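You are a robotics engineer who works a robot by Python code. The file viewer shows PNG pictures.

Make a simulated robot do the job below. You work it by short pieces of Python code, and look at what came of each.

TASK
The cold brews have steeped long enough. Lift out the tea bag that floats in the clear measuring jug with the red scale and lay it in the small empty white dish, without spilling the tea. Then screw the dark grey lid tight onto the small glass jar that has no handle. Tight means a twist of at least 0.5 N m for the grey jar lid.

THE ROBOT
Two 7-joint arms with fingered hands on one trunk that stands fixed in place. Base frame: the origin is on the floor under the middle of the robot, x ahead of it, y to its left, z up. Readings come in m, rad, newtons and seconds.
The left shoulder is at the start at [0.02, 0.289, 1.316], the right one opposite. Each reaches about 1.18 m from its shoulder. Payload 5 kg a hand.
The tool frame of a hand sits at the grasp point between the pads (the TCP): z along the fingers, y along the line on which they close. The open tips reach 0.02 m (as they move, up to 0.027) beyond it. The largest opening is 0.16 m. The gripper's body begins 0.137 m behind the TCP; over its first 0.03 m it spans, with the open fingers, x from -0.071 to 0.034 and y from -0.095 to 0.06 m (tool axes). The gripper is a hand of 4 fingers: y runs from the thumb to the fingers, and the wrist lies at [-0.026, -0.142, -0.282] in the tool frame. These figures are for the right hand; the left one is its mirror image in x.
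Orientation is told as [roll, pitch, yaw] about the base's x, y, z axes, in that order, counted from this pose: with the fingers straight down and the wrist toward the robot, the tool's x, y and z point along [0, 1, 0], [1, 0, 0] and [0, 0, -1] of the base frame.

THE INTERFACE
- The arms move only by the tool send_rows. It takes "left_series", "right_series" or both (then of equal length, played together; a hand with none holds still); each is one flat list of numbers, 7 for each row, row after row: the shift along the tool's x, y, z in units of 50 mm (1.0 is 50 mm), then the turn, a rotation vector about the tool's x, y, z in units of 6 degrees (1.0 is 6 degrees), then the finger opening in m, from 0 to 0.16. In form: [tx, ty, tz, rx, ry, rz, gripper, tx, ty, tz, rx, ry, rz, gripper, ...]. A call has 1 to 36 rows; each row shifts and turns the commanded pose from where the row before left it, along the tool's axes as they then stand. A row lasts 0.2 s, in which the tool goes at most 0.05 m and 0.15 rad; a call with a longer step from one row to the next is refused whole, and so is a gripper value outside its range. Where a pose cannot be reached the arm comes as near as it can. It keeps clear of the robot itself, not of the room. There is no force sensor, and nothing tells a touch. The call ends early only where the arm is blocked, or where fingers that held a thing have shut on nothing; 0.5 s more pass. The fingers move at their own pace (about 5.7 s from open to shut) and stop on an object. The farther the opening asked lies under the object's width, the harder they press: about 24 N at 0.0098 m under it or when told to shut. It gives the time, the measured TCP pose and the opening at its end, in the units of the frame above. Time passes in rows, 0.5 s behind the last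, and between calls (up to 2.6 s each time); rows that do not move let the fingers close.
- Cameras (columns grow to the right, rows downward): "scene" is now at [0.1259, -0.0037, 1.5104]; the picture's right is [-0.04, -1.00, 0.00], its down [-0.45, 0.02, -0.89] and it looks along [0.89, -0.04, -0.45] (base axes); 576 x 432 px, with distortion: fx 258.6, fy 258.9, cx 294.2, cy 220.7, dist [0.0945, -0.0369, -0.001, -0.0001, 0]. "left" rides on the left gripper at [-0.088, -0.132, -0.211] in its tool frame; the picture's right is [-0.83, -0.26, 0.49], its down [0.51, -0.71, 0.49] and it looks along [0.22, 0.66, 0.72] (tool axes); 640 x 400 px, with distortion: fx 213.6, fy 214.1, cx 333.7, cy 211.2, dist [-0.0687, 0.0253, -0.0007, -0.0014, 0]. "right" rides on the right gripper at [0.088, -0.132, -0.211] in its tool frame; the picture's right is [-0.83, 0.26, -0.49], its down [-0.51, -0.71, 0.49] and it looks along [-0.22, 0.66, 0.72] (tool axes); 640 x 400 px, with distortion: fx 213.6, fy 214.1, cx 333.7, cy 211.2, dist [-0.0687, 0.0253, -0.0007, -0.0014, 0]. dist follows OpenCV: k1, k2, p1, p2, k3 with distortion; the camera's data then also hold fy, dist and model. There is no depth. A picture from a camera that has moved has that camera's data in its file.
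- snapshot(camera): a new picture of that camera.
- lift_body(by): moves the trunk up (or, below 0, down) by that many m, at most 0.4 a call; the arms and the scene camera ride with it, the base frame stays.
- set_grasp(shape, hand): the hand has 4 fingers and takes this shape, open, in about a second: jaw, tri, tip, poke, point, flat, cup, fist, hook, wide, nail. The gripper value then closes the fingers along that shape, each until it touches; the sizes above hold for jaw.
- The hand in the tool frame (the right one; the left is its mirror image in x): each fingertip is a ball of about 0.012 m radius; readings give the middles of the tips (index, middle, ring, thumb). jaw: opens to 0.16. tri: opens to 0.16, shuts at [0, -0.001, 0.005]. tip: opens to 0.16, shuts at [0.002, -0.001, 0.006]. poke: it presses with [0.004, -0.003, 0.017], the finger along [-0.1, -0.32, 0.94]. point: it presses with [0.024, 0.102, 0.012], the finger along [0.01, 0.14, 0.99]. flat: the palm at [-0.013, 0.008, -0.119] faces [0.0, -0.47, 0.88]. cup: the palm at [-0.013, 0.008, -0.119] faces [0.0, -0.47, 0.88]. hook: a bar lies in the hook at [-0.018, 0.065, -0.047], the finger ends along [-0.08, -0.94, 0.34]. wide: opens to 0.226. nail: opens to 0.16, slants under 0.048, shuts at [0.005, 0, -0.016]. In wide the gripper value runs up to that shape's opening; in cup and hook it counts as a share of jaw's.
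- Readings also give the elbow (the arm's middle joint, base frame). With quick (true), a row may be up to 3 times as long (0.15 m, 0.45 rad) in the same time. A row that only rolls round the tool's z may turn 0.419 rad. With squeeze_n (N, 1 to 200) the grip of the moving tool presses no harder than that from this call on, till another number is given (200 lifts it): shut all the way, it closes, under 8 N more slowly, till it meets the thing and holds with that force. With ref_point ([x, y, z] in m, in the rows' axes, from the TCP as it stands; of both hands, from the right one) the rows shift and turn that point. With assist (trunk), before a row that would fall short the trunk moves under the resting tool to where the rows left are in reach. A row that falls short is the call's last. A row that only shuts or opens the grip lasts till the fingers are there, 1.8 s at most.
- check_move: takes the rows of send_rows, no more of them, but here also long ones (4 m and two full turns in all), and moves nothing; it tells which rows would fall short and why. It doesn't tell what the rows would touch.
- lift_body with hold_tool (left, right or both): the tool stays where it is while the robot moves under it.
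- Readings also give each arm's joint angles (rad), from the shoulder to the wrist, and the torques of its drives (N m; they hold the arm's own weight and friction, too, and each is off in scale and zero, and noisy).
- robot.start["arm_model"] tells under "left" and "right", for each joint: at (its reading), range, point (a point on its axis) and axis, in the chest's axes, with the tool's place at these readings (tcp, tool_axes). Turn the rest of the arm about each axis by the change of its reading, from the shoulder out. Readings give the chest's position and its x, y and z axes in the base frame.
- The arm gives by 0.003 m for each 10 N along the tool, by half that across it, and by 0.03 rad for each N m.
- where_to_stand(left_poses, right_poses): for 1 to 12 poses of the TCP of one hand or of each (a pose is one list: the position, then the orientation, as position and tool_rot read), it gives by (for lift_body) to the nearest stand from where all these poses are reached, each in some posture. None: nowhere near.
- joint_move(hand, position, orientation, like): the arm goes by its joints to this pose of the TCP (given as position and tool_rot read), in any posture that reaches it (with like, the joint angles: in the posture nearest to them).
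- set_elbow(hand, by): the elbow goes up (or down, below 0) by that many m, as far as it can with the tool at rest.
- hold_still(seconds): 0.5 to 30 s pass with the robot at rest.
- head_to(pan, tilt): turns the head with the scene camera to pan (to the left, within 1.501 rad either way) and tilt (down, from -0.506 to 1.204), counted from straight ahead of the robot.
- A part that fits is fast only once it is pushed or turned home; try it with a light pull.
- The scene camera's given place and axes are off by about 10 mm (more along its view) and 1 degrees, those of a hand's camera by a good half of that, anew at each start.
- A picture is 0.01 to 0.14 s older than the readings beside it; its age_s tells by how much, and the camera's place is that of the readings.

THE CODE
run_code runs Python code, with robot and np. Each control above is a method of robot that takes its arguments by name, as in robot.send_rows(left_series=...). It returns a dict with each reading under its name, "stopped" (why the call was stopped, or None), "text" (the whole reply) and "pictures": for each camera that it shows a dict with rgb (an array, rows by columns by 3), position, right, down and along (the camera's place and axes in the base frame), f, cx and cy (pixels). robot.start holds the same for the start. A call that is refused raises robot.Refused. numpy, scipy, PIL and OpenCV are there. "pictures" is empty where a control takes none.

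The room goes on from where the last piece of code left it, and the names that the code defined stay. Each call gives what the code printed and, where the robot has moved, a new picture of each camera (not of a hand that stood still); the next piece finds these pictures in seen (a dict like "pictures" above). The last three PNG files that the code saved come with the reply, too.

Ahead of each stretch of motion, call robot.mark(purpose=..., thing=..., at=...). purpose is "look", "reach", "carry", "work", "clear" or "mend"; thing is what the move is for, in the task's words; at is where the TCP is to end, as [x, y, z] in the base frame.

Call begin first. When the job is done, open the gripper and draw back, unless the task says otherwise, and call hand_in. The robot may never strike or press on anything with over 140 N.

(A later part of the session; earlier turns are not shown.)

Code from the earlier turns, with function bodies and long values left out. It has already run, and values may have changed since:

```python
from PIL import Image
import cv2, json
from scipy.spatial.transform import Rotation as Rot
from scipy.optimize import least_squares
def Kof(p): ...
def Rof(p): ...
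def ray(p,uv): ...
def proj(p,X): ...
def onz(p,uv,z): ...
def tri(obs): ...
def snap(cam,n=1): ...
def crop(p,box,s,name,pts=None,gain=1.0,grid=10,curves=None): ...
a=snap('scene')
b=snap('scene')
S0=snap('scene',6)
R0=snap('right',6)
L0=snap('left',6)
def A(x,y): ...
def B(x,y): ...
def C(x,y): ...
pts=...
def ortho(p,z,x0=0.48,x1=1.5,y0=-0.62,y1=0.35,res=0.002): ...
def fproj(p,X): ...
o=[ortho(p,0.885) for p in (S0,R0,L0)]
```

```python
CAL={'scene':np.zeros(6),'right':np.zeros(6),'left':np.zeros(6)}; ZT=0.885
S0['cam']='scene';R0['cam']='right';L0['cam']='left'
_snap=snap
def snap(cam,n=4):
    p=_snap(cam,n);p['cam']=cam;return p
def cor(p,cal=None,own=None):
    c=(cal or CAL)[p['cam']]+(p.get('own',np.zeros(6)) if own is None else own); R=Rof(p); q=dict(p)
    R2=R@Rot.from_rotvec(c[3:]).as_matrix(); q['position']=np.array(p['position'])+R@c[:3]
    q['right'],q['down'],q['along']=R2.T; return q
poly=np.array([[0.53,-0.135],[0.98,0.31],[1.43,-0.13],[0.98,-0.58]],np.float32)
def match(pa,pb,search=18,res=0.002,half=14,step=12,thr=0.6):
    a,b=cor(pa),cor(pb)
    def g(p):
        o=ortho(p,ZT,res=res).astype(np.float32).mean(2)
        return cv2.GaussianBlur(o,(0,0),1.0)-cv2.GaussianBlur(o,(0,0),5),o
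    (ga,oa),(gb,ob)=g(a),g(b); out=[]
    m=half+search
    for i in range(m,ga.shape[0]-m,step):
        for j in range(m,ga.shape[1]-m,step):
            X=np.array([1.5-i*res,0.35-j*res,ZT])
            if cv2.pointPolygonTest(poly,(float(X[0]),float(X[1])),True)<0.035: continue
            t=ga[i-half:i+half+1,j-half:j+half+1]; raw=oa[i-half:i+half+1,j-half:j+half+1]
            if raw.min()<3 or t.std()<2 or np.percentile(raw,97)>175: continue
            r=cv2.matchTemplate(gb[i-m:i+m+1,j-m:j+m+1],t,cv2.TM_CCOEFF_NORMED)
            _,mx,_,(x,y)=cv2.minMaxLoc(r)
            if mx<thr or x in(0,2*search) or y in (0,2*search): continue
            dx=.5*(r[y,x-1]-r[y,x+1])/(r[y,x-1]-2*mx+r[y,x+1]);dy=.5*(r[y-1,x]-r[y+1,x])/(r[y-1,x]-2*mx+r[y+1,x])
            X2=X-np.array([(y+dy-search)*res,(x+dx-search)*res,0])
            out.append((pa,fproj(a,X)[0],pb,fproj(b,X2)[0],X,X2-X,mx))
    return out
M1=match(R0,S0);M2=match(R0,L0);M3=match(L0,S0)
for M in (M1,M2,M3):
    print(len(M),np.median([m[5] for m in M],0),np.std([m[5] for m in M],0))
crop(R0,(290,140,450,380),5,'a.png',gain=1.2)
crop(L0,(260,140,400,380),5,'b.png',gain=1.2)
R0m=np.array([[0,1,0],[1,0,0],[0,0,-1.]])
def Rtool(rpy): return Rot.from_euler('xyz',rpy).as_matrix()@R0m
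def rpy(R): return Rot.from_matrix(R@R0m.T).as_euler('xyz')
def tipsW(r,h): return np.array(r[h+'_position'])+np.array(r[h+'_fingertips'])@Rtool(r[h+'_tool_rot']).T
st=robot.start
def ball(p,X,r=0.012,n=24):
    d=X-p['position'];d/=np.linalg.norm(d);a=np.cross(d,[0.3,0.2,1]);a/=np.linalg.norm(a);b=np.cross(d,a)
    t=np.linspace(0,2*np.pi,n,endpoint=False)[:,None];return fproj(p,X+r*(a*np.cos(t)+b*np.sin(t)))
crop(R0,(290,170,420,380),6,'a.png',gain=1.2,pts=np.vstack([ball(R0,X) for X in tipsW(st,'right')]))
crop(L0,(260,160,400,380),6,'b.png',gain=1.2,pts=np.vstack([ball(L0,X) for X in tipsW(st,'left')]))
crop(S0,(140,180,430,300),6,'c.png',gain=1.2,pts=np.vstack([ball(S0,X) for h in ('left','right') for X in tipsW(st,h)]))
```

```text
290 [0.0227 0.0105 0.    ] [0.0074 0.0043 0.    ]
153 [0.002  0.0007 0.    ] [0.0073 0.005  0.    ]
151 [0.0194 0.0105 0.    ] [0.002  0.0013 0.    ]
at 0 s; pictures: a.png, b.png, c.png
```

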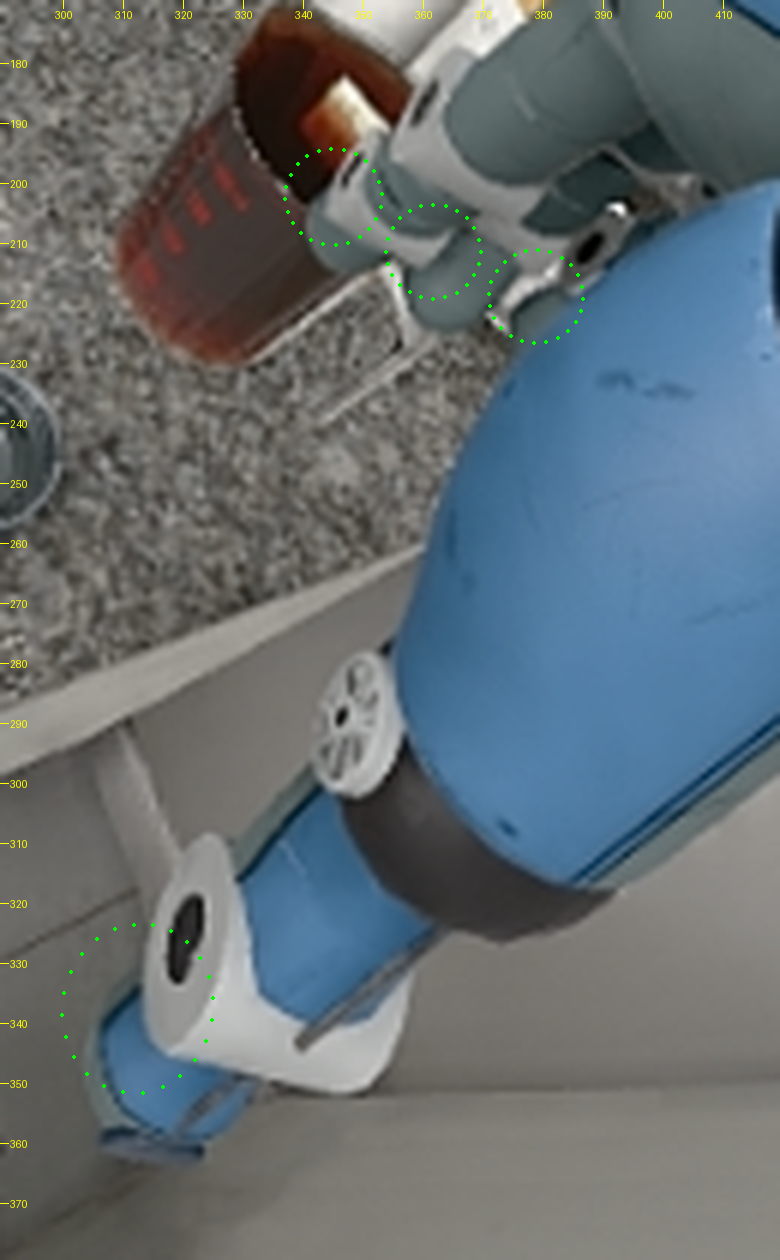

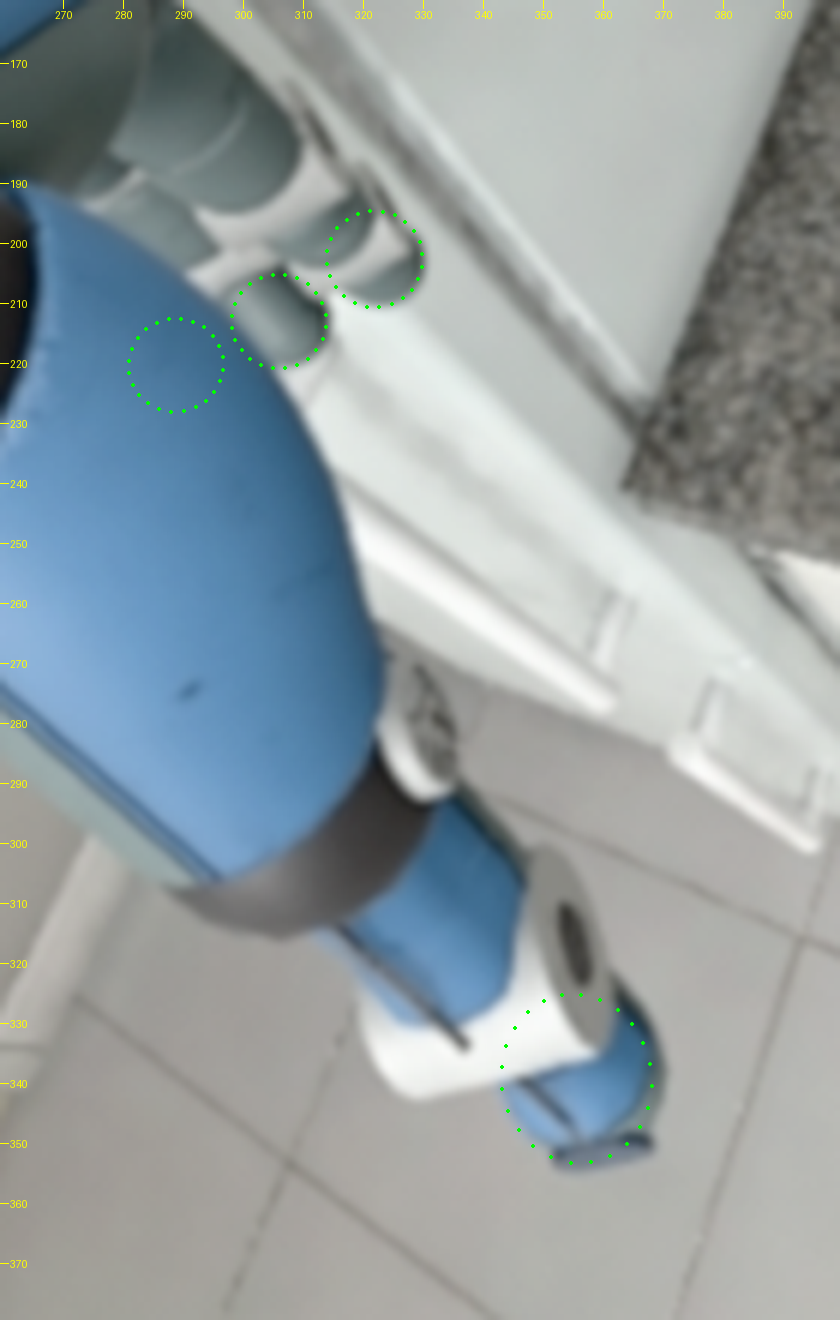

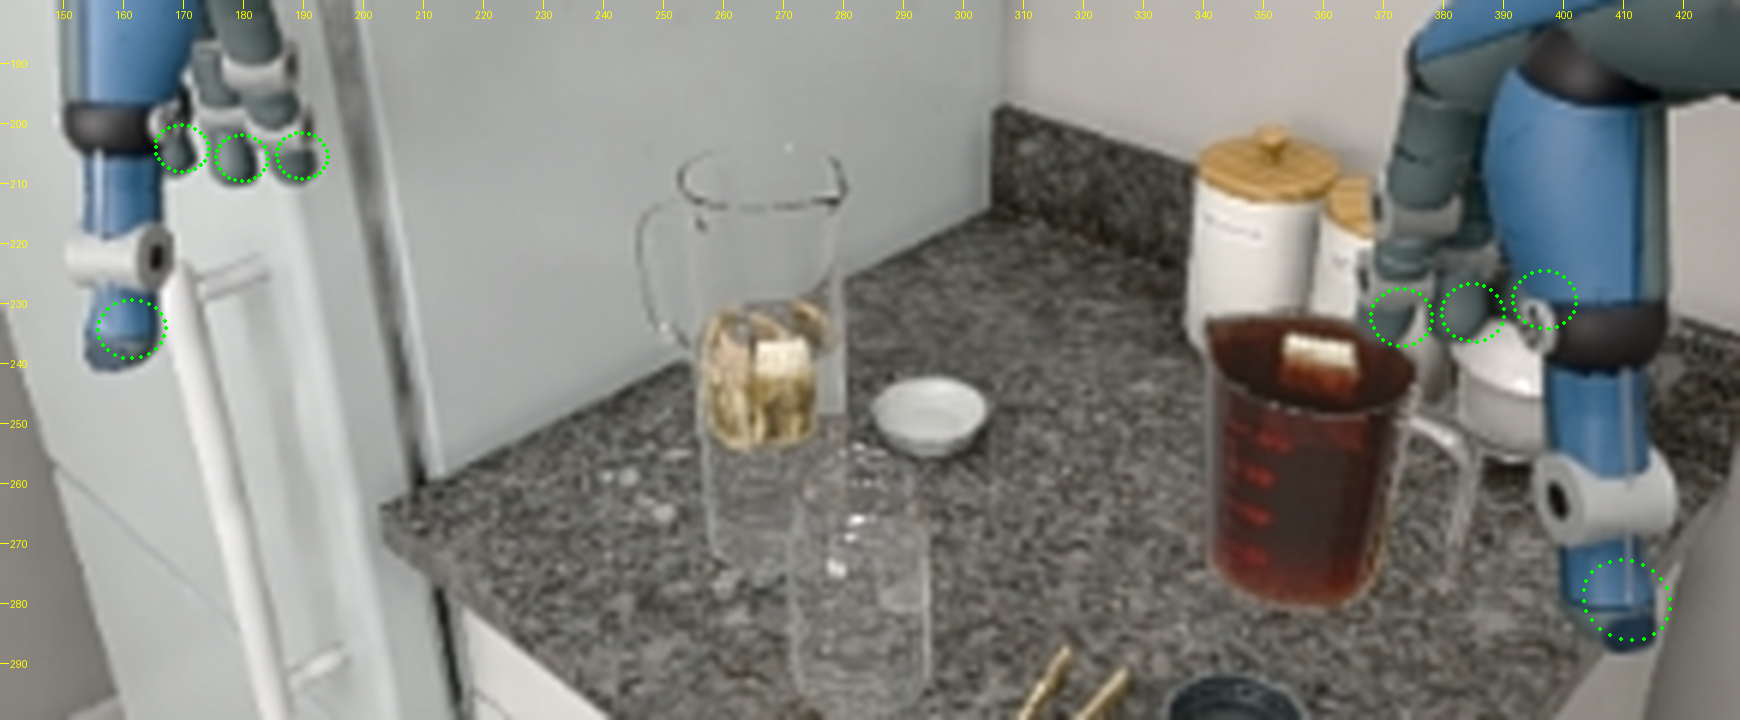

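```python
TR=tipsW(st,'right');TL=tipsW(st,'left')
KN=[(R0,(348.5,206.8),TR[0],.7),(R0,(364.9,216.8),TR[1],.7),(R0,(319.3,348),TR[3],1.5),
(L0,(322.3,202.5),TL[0],.7),(L0,(305.8,213),TL[1],.7),(L0,(355.5,339),TL[3],1.5),
(S0,(370.3,231.8),TR[0],.6),(S0,(382.5,231.3),TR[1],.6),(S0,(407.7,280),TR[3],1),(S0,(189,206),TL[0],.6),(S0,(179,206.5),TL[1],.6),(S0,(159.5,235),TL[3],1)]
FREE=[pts[k] for k in ('tong1','tong2','cornerLeft','cornerBack','splashTop','knob','spout','bagL','cornerNear')]
GM=[M1,M2,M3]
def nrm(p,uv): 
    n=cv2.undistortPointsIter(np.array(uv,float).reshape(-1,1,2),Kof(p),np.array(p['dist'],float),None,None,(3,100,1e-9))[:,0]
    return np.c_[n,np.ones(len(n))]
def bundle():
    global ZT
    pics={}
    for M in GM:
        if M: pics[id(M[0][0])]=M[0][0];pics[id(M[0][2])]=M[0][2]
    for k in KN: pics[id(k[0])]=k[0]
    for o in FREE:
        for p,_ in o: pics[id(p)]=p
    ids=list(pics)
    G=[(id(M[0][0]),nrm(M[0][0],[m[1] for m in M]),id(M[0][2]),nrm(M[0][2],[m[3] for m in M])) for M in GM if M]
    def f(x,rep=False):
        cal={'scene':x[0:6],'right':x[6:12],'left':x[12:18]};z=x[18]
        own=x[19:].reshape(-1,6)
        Q={i:cor(pics[i],cal,own[n]) for n,i in enumerate(ids)}
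        res=[x[0:3]/.008,x[3:6]/.012,x[6:9]/.005,x[9:12]/.008,x[12:15]/.005,x[15:18]/.008,(own[:,:3]/.0006).ravel(),(own[:,3:]/.002).ravel()]
        for ia,na,ib,nb in G:
            def hit(q,n):
                d=n@Rof(q).T;return q['position']+d*((z-q['position'][2])/d[:,2])[:,None]
            e=(hit(Q[ia],na)-hit(Q[ib],nb))[:,:2]
            if rep: print('plane',len(e),np.median(np.abs(e),0))
            res.append(e.ravel()/.0012)
        for p,uv,X,s in KN:
            e=(fproj(Q[id(p)],X)[0]-uv); res.append(e/s)
            if rep: print(p['cam'],e.round(1),end='; ')
        for o in FREE:
            oo=[(Q[id(p)],uv) for p,uv in o];X,_=tri(oo)
            res+= [(fproj(q,X)[0]-uv)/1.0 for q,uv in oo]
        return np.concatenate(res)
    x0=np.r_[CAL['scene'],CAL['right'],CAL['left'],ZT,np.concatenate([pics[i].get('own',np.zeros(6)) for i in ids])]
    s=least_squares(f,x0,loss='soft_l1',f_scale=2,x_scale=0.005); s=least_squares(f,s.x,loss='cauchy',f_scale=3,x_scale=0.005);x=s.x; f(x,True)
    CAL.update(scene=x[0:6],right=x[6:12],left=x[12:18]);ZT=x[18]
    for n,i in enumerate(ids): pics[i]['own']=x[19:].reshape(-1,6)[n]
    cov=np.linalg.inv(s.jac.T@s.jac);print();print(CAL,ZT,np.sqrt(np.diag(cov))[:19])
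bundle()
GM=[match(R0,S0,5),match(R0,L0,5),match(L0,S0,5)]
bundle()
for k,o in pts.items(): print(k,*tri([(cor(p),uv) for p,uv in o]))
```

```text
plane 290 [0.0003 0.0002]
plane 153 [0.0002 0.0002]
plane 151 [0.0003 0.0002]
right [0.5 1. ]; right [0.7 0.2]; right [-1.9 -2.1]; left [-0.5  0.3]; left [0.2 0. ]; left [-0.5 -2.8]; scene [0.6 0.3]; scene [ 0.3 -0. ]; scene [-0.1 -0.7]; scene [-1.   0.1]; scene [-1.   0.1]; scene [-0.3  0.4]; 
{'scene': array([ 0.0075, -0.0023,  0.0006, -0.0028, -0.0025,  0.0061]), 'right': array([-0.0046, -0.0037,  0.0016,  0.0134, -0.0032, -0.0028]), 'left': array([-0.0009,  0.0001, -0.0043,  0.0001,  0.0039, -0.0007])} 0.9097935863084983 [0.0019 0.0012 0.0014 0.0023 0.0029 0.0022 0.0011 0.001  0.0016 0.0026
 0.0027 0.0023 0.0012 0.0009 0.0018 0.0025 0.0031 0.0025 0.002 ]
plane 271 [0.0003 0.0002]
plane 139 [0.0002 0.0002]
plane 146 [0.0004 0.0002]
right [0.3 1.1]; right [0.6 0.3]; right [-1.9 -2. ]; left [-0.2  0.3]; left [0.4 0.1]; left [-0.1 -2.1]; scene [0.4 0.1]; scene [ 0.1 -0.2]; scene [-0.3 -1.1]; scene [-1. -0.]; scene [-1.  -0.1]; scene [-0.2  0.1]; 
{'scene': array([ 0.0072, -0.0012, -0.0002, -0.0019, -0.0018,  0.0056]), 'right': array([-0.005 , -0.0039,  0.0016,  0.0129, -0.0014, -0.0032]), 'left': array([-0.001 ,  0.0002, -0.0034,  0.0009,  0.0031, -0.0015])} 0.9076579736033997 [0.0019 0.0012 0.0014 0.0023 0.0029 0.0022 0.0011 0.001  0.0016 0.0026
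 0.0027 0.0023 0.0011 0.0009 0.0017 0.0025 0.003  0.0025 0.002 ]
tong1 [ 0.8011 -0.1135  0.9176] [0.0006, 0.0002, 0.0006]
tong2 [ 0.7812 -0.1437  0.918 ] [0.0007, 0.0008, 0.0002]
tongend [ 0.6493 -0.0282  0.9118] [0.0014, 0.0014]
lid [ 0.7345 -0.1945  0.9225] [0.0, 0.0]
dish [ 1.0415 -0.0478  0.9232] [0.0001, 0.0001]
bagL [ 0.9083 -0.2518  1.0534] [0.0001, 0.0001]
cornerNear [ 0.5305 -0.1339  0.8798] [0.0001, 0.0001]
cornerLeft [0.9699 0.3097 0.908 ] [0.0013, 0.0017, 0.0007]
cornerBack [ 1.4075 -0.1196  0.9043] [0.0016, 0.0032, 0.0023]
splashTop [ 1.4121 -0.1282  1.0044] [0.0002, 0.0004, 0.0003]
knob [ 1.15   -0.2986  1.0791] [0.0004, 0.0011, 0.0013]
jartop [ 0.7924 -0.0002  1.0402] [0.0003, 0.0003]
spout [ 0.934  -0.2099  1.0495] [0.0013, 0.0022, 0.001]
pitchspout [0.8954 0.0058 1.1565] [0.0033, 0.001, 0.0025]
at 0 s; pictures: none, as the robot has not moved
```

```python
def circ(c,r,n=48,R=np.eye(3)):
    t=np.linspace(0,2*np.pi,n,endpoint=False);return np.array(c)+r*np.c_[np.cos(t),np.sin(t),0*t]@R.T
def fitcirc(obs,x0,fixz=None):
    def f(x):
        z=x[2] if fixz is None else fixz
        return np.concatenate([[np.linalg.norm(onz(cor(p),uv,z)[:2]-x[:2])-x[3] for uv in U] for p,U in obs]+[[1e-4*(x[2]-x0[2])]])
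    s=least_squares(f,x0,x_scale=0.01);return s.x,np.abs(s.fun).max()
jar=fitcirc([(R0,[(219.5,153),(222,148.5),(229,145),(238,146.5),(245,151.5),(250,159),(247,165),(239,167),(230.5,165.5),(223,160.5)]),
 (L0,[(523.5,199),(526,191),(535.5,185.5),(548,182.8),(565,184.7),(576,191),(581.7,203),(577,212.5),(565,217.2),(553,218),(535,213.3),(527,207.5)])],[.79,0,1.04,.03]);print('jar',jar)
lid=fitcirc([(S0,[(333.7,299),(336,294.3),(344,292),(353,294.5),(357.8,302),(355.5,307),(347,309.3),(338,306.5)]),(R0,[(271.5,243),(274.5,234),(284,229.7),(294,233.5),(299,244),(296,252.5),(286,257.3),(276,253)])],[.73,-.19,.92,.035]);print('lid',lid)
jug=fitcirc([(S0,[(346,244),(352,247),(361,248.7),(370,247.2),(375.5,242),(372,237.3),(363,233),(354,231.8)]),(R0,[(328.5,182),(329,188),(332,195.5),(337,201),(345,172.5),(352,177),(357.5,182.5)])],[.9,-.25,1.05,.06]);print('jug',jug)
dish=fitcirc([(S0,[(285,248),(288,244),(295,242.3),(301,244),(304,248),(301,252),(294.5,253.3),(288,251.8)]),(R0,[(273,146),(275,141),(281,139.2),(290,142),(296.2,151),(294,156),(288,157.7),(279,154.5)])],[1.04,-.05,.92,.04]);print('dish',dish)
pit=fitcirc([(S0,[(252.7,209),(255,212.3),(262,214),(259,204.8),(271,204),(278,206),(280,210)]),(R0,[(239,58.7),(234.7,64),(238,71.5),(248,79.5),(265,66),(270,70.5),(277,77)]),(L0,[C(272,500),C(300,440),C(375,402),C(300,545),C(370,556)])],[.93,0.03,1.15,.05]);print('pitcher',pit)
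for z in (1.05,1.054): print([onz(cor(S0),uv,z) for uv in [(354,235.7),(364.7,237)]],[onz(cor(R0),uv,z) for uv in [(346.8,182.5),(354,191)]])
def ov(p):
    X=[circ(jar[0][:3],jar[0][3]),circ([*jar[0][:2],ZT],.04),circ(lid[0][:3],lid[0][3]),circ([*lid[0][:2],ZT],lid[0][3]),circ(jug[0][:3],jug[0][3]),circ([*jug[0][:2],ZT],.05),circ(dish[0][:3],dish[0][3]),circ(pit[0][:3],pit[0][3]),circ([*pit[0][:2],ZT],pit[0][3])]
    return fproj(cor(p),np.vstack(X))
crop(S0,(235,195,395,335),8,'a.png',pts=ov(S0),gain=1.2);crop(R0,(200,120,370,270),8,'b.png',pts=ov(R0),gain=1.2);crop(L0,(400,80,640,280),5,'c.png',pts=ov(L0),gain=1.2)
```

```text
jar (array([0.7947, 0.    , 1.0389, 0.0306]), np.float64(0.0027073996684799893))
lid (array([ 0.7365, -0.1945,  0.9222,  0.0369]), np.float64(0.0012426250375508485))
jug (array([ 0.8917, -0.2611,  1.0472,  0.0568]), np.float64(0.004761841392345603))
dish (array([ 1.0417, -0.048 ,  0.9246,  0.0409]), np.float64(0.00198404421310467))
pitcher (array([0.9258, 0.0511, 1.1567, 0.0447]), np.float64(0.003238170930320007))
[array([ 0.9141, -0.2537,  1.05  ]), array([ 0.9034, -0.2884,  1.05  ])] [array([ 0.9127, -0.2528,  1.05  ]), array([ 0.8994, -0.2798,  1.05  ])]
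[array([ 0.9073, -0.2516,  1.054 ]), array([ 0.8966, -0.286 ,  1.054 ])] [array([ 0.9077, -0.2515,  1.054 ]), array([ 0.8946, -0.2783,  1.054 ])]
at 0 s; pictures: a.png, b.png, c.png
```

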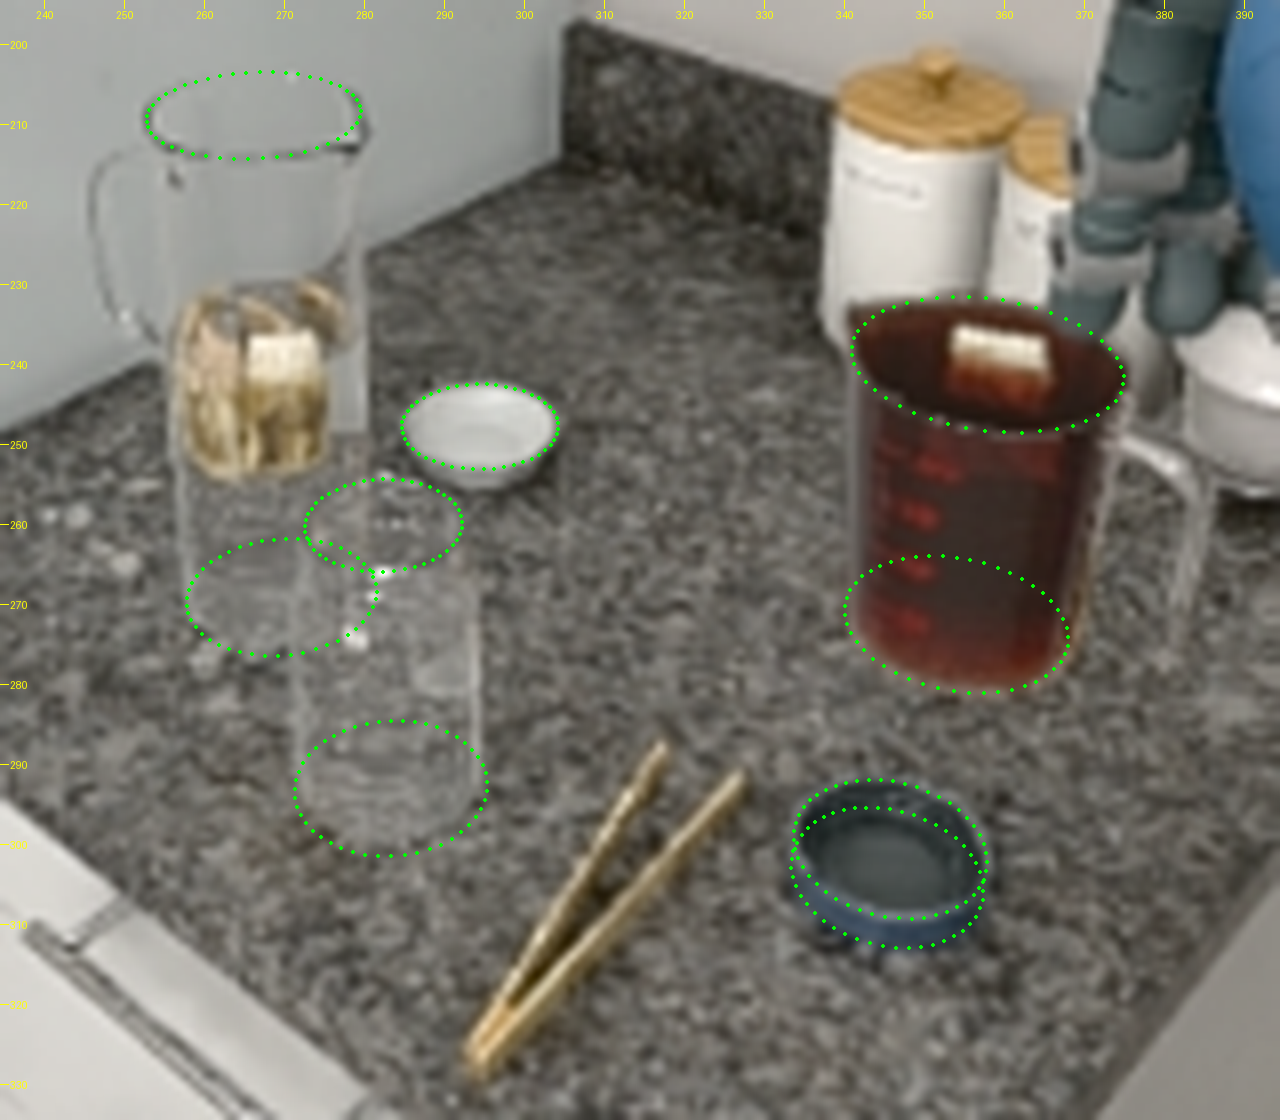

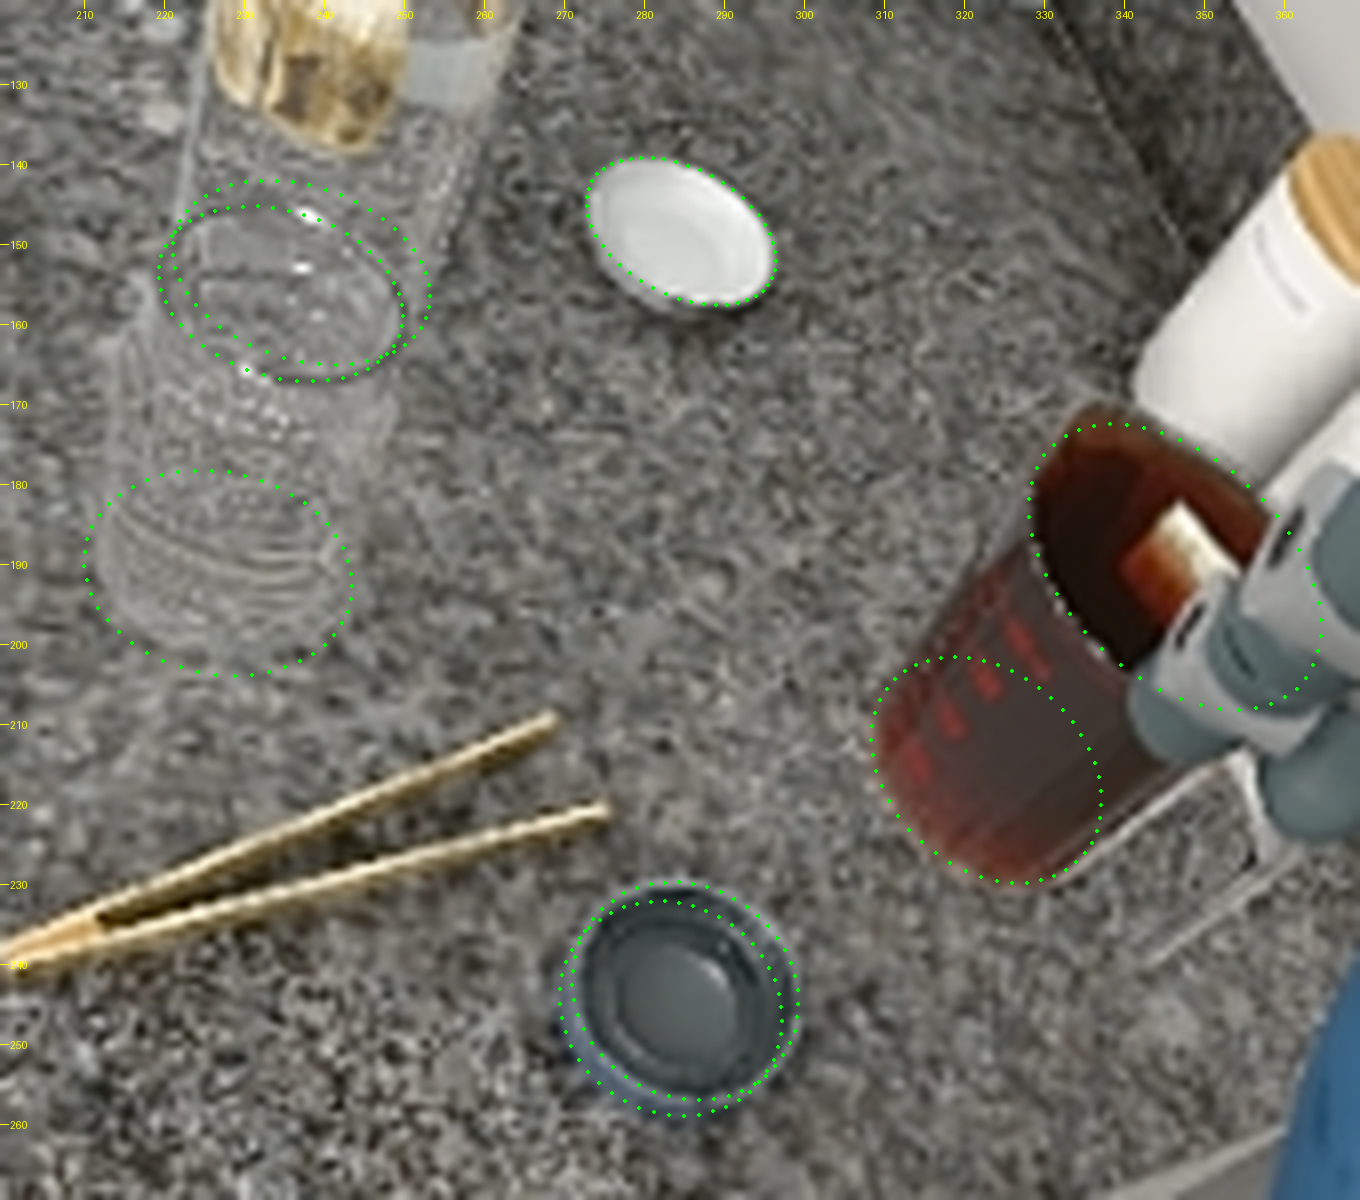

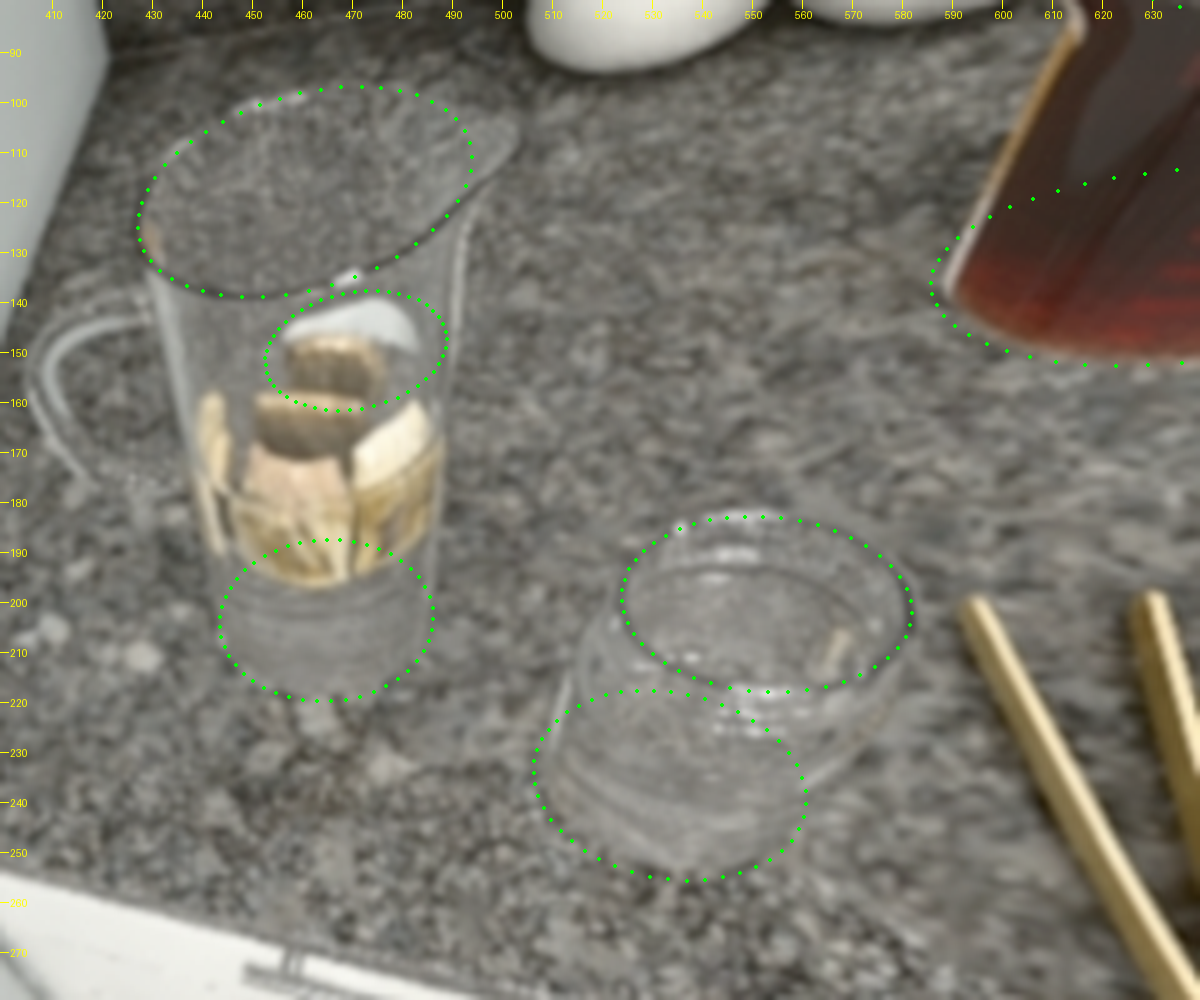

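```python
from scipy.spatial.transform import Slerp
from scipy.interpolate import CubicSpline
AM=st['arm_model']; LAST=dict(st)
def fk(h,q,r=None,full=False):
    r=r or LAST; m=AM[h]; R=np.eye(3);t=np.zeros(3);P=[];Ax=[]
    for i in range(7):
        a=np.array(m['axis'][i]);a=a/np.linalg.norm(a);p=np.array(m['point'][i]);P.append(R@p+t);Ax.append(R@a)
        Ri=cv2.Rodrigues(a*(q[i]-m['at'][i]))[0]; t=R@(p-Ri@p)+t;R=R@Ri
    Cx=np.array(r['chest axes']).T;c=np.array(r['chest position'])
    pos=c+Cx@(R@np.array(m['tcp'])+t);Rt=Cx@R@np.array(m['tool_axes']).T
    if full: return pos,Rt,c+np.array(P)@Cx.T,np.array(Ax)@Cx.T
    return pos,Rt
def ik(h,pos,R,q0,it=60,r=None):
    q=np.array(q0,float);lo,hi=np.array(AM[h]['range']).T;lo=lo+.02;hi=hi-.02
    for k in range(it):
        p,Rt,P,Ax=fk(h,q,r,True);e=np.r_[pos-p,0.3*Rot.from_matrix(R@Rt.T).as_rotvec()]
        if np.linalg.norm(e)<2e-4:break
        J=np.vstack([np.cross(Ax,p-P).T,0.3*Ax.T]);w=np.ones(7)
        for _ in range(3):
            Jw=J*w;dq=w*(Jw.T@np.linalg.solve(Jw@Jw.T+2e-4*np.eye(6),e))
            bad=((q>=hi)&(dq>0))|((q<=lo)&(dq<0))
            if not bad.any():break
            w[bad]=0
        q=np.clip(q+dq*min(1,0.25/np.abs(dq).max()),lo,hi)
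    return q,np.linalg.norm(e)
for h in('left','right'):
    p,R=fk(h,st[h+'_joint angles']);print(p,rpy(R),st[h+'_position'])
CMD={h:[np.array(st[h+'_position']),Rtool([0,0,0]),0.16] for h in('left','right')}
D=np.deg2rad
def Rd(r,p,y): return Rtool(D([r,p,y]))
def ease(n,a=0.25):
    t=(np.arange(n*20)+.5)/(n*20);v=np.minimum(1,np.minimum(t,1-t)/a);v=np.sin(v*np.pi/2);return (np.cumsum(v)/v.sum())[19::20]
def path(h,way,n,g=None,start=None,gspan=(0,1),a=0.25):
    p0,R0_,g0=start or CMD[h]; Ps=[p0]+[np.array(w[0],float) for w in way];Rs=[R0_]+[w[1] for w in way]
    d=[max(1e-4,np.hypot(np.linalg.norm(Ps[i+1]-Ps[i]),0.25*Rot.from_matrix(Rs[i].T@Rs[i+1]).magnitude())) for i in range(len(way))]
    s=np.r_[0,np.cumsum(d)];s/=s[-1];u=np.clip(ease(n,a),0,1)
    P=CubicSpline(s,np.array(Ps),bc_type='natural')(u)
    if len(Rs)==2: R=Slerp(s,Rot.from_matrix(Rs))(u).as_matrix()
    else:
        Q=Rot.from_matrix(Rs).as_quat()
        for i in range(1,len(Q)):
            if Q[i]@Q[i-1]<0:Q[i]*=-1
        from scipy.interpolate import PchipInterpolator
        R=Rot.from_quat(PchipInterpolator(s,Q)(u)).as_matrix()
    g=g0 if g is None else g
    return [(P[i],R[i],g if (i+1)/n>gspan[0] else g0) for i in range(n)]
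def rows(h,poses,start=None):
    p,R,_=start or CMD[h];out=[]
    for p2,R2,g in poses:
        out+=list(R.T@(p2-p)/0.05)+list(Rot.from_matrix(R.T@R2).as_rotvec()/D(6))+[g];p,R=p2,R2
    return [float(x) for x in out]
def show(r,hs=('left','right')):
    print('t',r['time'],'stopped',r['stopped'],'chest',r['chest position'])
    for h in hs:
        p=np.array(r[h+'_position']);R=Rtool(r[h+'_tool_rot'])
        print(h,p,np.rad2deg(r[h+'_tool_rot']).round(1),'open',r[h+'_opening'],'err mm',((p-CMD[h][0])*1000).round(1),'rot err',Rot.from_matrix(R@CMD[h][1].T).as_rotvec().round(4))
        print('  tips',r[h+'_fingertips'],'\n  q',r[h+'_joint angles'],'tau',r[h+'_joint torques'],'elbow',r[h+'_elbow'])
def go(left=None,right=None,quiet=False,**kw):
    global LAST
    a={};mv={'left':left,'right':right}
    for h,ps in mv.items():
        if ps: a[h+'_series']=rows(h,ps)
    r=robot.send_rows(**a,**kw);LAST={**LAST,**r}
    for h,ps in mv.items():
        if ps: CMD[h]=list(ps[-1])
    if r['stopped']: print(r['text'])
    if not quiet: show(LAST,[h for h in mv if mv[h]])
    return r
def chk(left=None,right=None):
    a={h+'_series':rows(h,ps) for h,ps in (('left',left),('right',right)) if ps}
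    print(robot.check_move(**a)['text'])
bagp=np.array([0.9025,-0.269,1.052])
ps=path('right',[(bagp+[0,0,.05],Rd(0,0,-18))],14,0.045)
for tilt,yaw in ((25,22),(32,22),(40,22)):
    p2=path('right',[([.98,-.12,1.12],Rd(0,-tilt*.8,yaw)),([1.036,-.05,.955],Rd(0,-tilt,yaw))],18,start=ps[-1])
    chk(right=ps+p2)
    q=st['right_joint angles']
    for p,R,g in ps+p2: q,e=ik('right',p,R,q)
    print(q,e,fk('right',q,None,True)[2][3:])
```

```text
[0.7938 0.3007 1.1968] [ 0.0012 -0.0057  0.0003] [0.8032, 0.3021, 1.1898]
[ 0.5885 -0.2361  1.203 ] [ 0.001  -0.0068 -0.0008] [0.5977, -0.2359, 1.1977]
every row is in reach
right fingertips at the last pose, as now bent (base frame): [[1.109, -0.007, 0.99], [1.121, -0.035, 0.99], [1.13, -0.062, 0.995], [0.957, -0.081, 0.914]]
[ 1.6783  0.0549  0.5811  0.7763 -0.1406  0.0456 -0.5375] 0.00012931259367985424 [[ 0.4674 -0.2951  1.3352]
 [ 0.5932 -0.2644  1.2917]
 [ 0.8155 -0.1675  1.1503]
 [ 0.8606 -0.1493  1.1245]]
every row is in reach
right fingertips at the last pose, as now bent (base frame): [[1.104, -0.009, 1.0], [1.117, -0.037, 1.0], [1.126, -0.064, 1.005], [0.963, -0.078, 0.904]]
[ 1.6398  0.133   0.7064  0.8742 -0.3552  0.2238 -0.4756] 0.00014704382651408552 [[ 0.4663 -0.3266  1.3205]
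 [ 0.5873 -0.2904  1.2685]
 [ 0.7952 -0.1757  1.1186]
 [ 0.8428 -0.1565  1.0989]]
every row is in reach
right fingertips at the last pose, as now bent (base frame): [[1.098, -0.012, 1.011], [1.11, -0.039, 1.011], [1.118, -0.067, 1.016], [0.97, -0.075, 0.894]]
[ 1.6016  0.162   0.7155  0.9273 -0.554   0.4209 -0.3248] 0.00012390999514565626 [[ 0.4649 -0.3392  1.3036]
 [ 0.5814 -0.3015  1.243 ]
 [ 0.7765 -0.1832  1.0794]
 [ 0.8262 -0.1632  1.0671]]
at 0 s; pictures: scene
```

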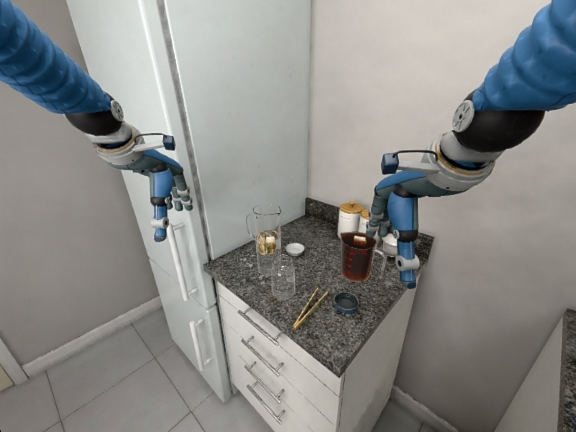

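```python
def handsph(h,op,shape='jaw'):
    ax=np.array([0,.6,.8]);w=np.array([-.026,-.142,-.282]);S=[]
    S+=[(w,.055),(w+ax*.055,.05),(w+ax*.105,.052),(w+ax*.15,.042),(np.array([.088,-.132,-.211]),.024),(np.array([.05,-.125,-.225]),.012)]
    for x in(.012,-.018,-.047): S+=[(np.array([x,-.015,-.135]),.022),(np.array([x,.02+op*.05,-.11]),.02)]
    y=op/2+.012
    for i,x in enumerate((.011,-.019,-.048)):
        S+=[(np.array([x,y,.005]),.012),(np.array([x,y+.018-op*.07,-.025]),.014),(np.array([x,y*.7+.028,-.055]),.015),(np.array([x,y*.35+.03,-.085]),.016)]
    S+=[(np.array([0,-y,.004]),.012),(np.array([0,-y-.008+op*.05,-.025]),.017),(np.array([0,-y*.65-.02,-.06]),.018),(np.array([0,-y*.35-.03,-.095]),.024)]
    C_=np.array([s[0] for s in S]);r=np.array([s[1] for s in S])
    if h=='left':C_[:,0]*=-1
    return C_,r
def ovhand(p,r,h):
    C_,rr=handsph(h,r[h+'_opening']);W=np.array(r[h+'_position'])+C_@Rtool(r[h+'_tool_rot']).T
    return np.vstack([ball(cor(p),X,a) for X,a in zip(W,rr)])
crop(S0,(350,70,560,300),6,'a.png',pts=ovhand(S0,st,'right'),gain=1.3)
crop(S0,(50,70,220,250),7,'b.png',pts=ovhand(S0,st,'left'),gain=1.3)
```

```text
at 0 s; pictures: a.png, b.png
```

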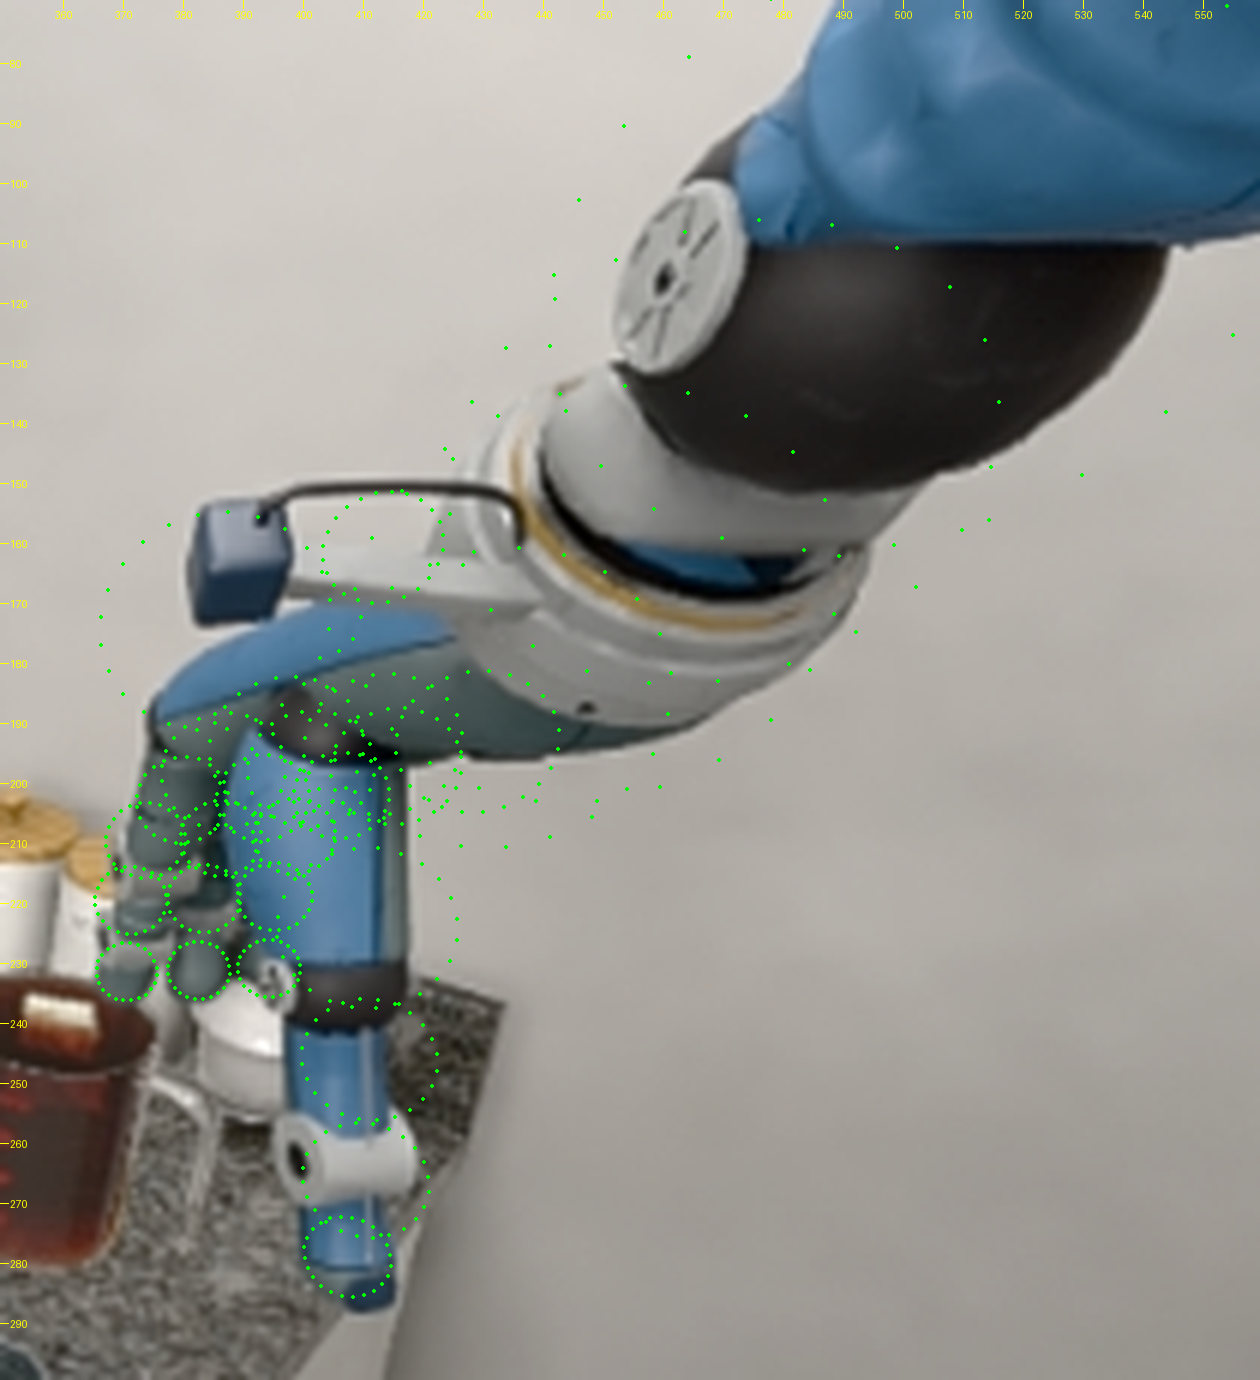

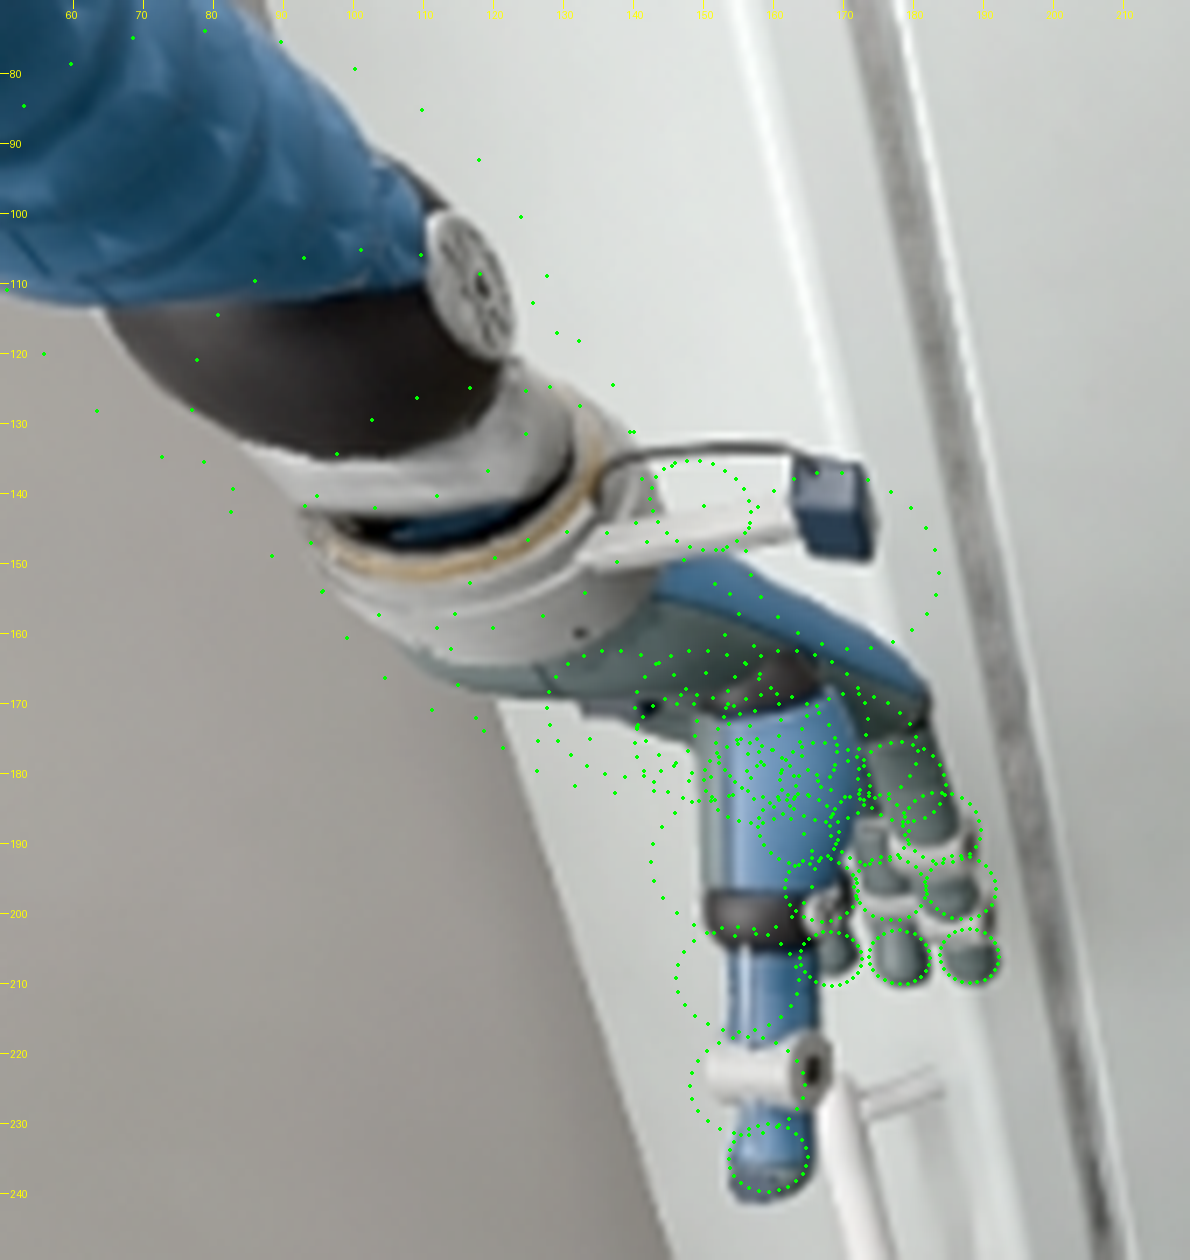

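```python
robot.mark(purpose='reach',thing='tea bag in the measuring jug',at=[0.9025,-0.269,1.053])
r=robot.set_grasp(shape='tip',hand='right');LAST={**LAST,**r};show(LAST,['right'])
ps=path('right',[([.80,-.26,1.17],Rd(0,0,-13)),(bagp+[0,0,.055],Rd(0,0,-18))],18,0.04)
r=go(right=ps,squeeze_n=200)
R1=snap('right');S1=snap('scene');st1=dict(LAST)
crop(R1,(230,170,430,350),6,'a.png',gain=1.3,pts=np.vstack([ball(cor(R1),X) for X in tipsW(LAST,'right')]))
crop(S1,(310,150,410,290),8,'b.png',gain=1.3,pts=np.vstack([ball(cor(S1),X) for X in tipsW(LAST,'right')]))
```

```text
t 0.9 stopped None chest [0.008, 0.0002, 1.315]
right [ 0.5978 -0.234   1.1973] [-0.2  0.1 -0.1] open 0.16 err mm [ 0.1  1.9 -0.4] rot err [-0.003  0.001 -0.002]
  tips [[0.0013, 0.092, 0.0041], [-0.016, -0.0061, -0.0661], [-0.0452, -0.0112, -0.0842], [0.0003, -0.0925, 0.0034]] 
  q [2.976, -0.063, 0.033, 2.187, 0.122, -0.138, -0.052] tau [30.72, 2.33, -0.82, -20.01, 0.09, 3.55, 0.13] elbow [0.1256, -0.2598, 1.7514]
t 5.8 stopped None chest [0.011, 0.001, 1.3148]
right [ 0.9003 -0.2687  1.1073] [ -0.2  -0.2 -17.8] open 0.0388 err mm [-2.2  0.3  0.3] rot err [-0.005  -0.0026  0.0042]
  tips [[0.0015, 0.0307, 0.007], [-0.0155, -0.0054, -0.0729], [-0.0452, -0.011, -0.0868], [-0.0002, -0.0336, 0.0047]] 
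  q [2.278, -0.241, -0.255, 1.292, 0.229, -0.403, 0.255] tau [59.33, 3.16, -8.21, -20.83, -0.22, 3.47, 0.03] elbow [0.3723, -0.1895, 1.5724]
at 6 s; pictures: scene, right, a.png, b.png
```

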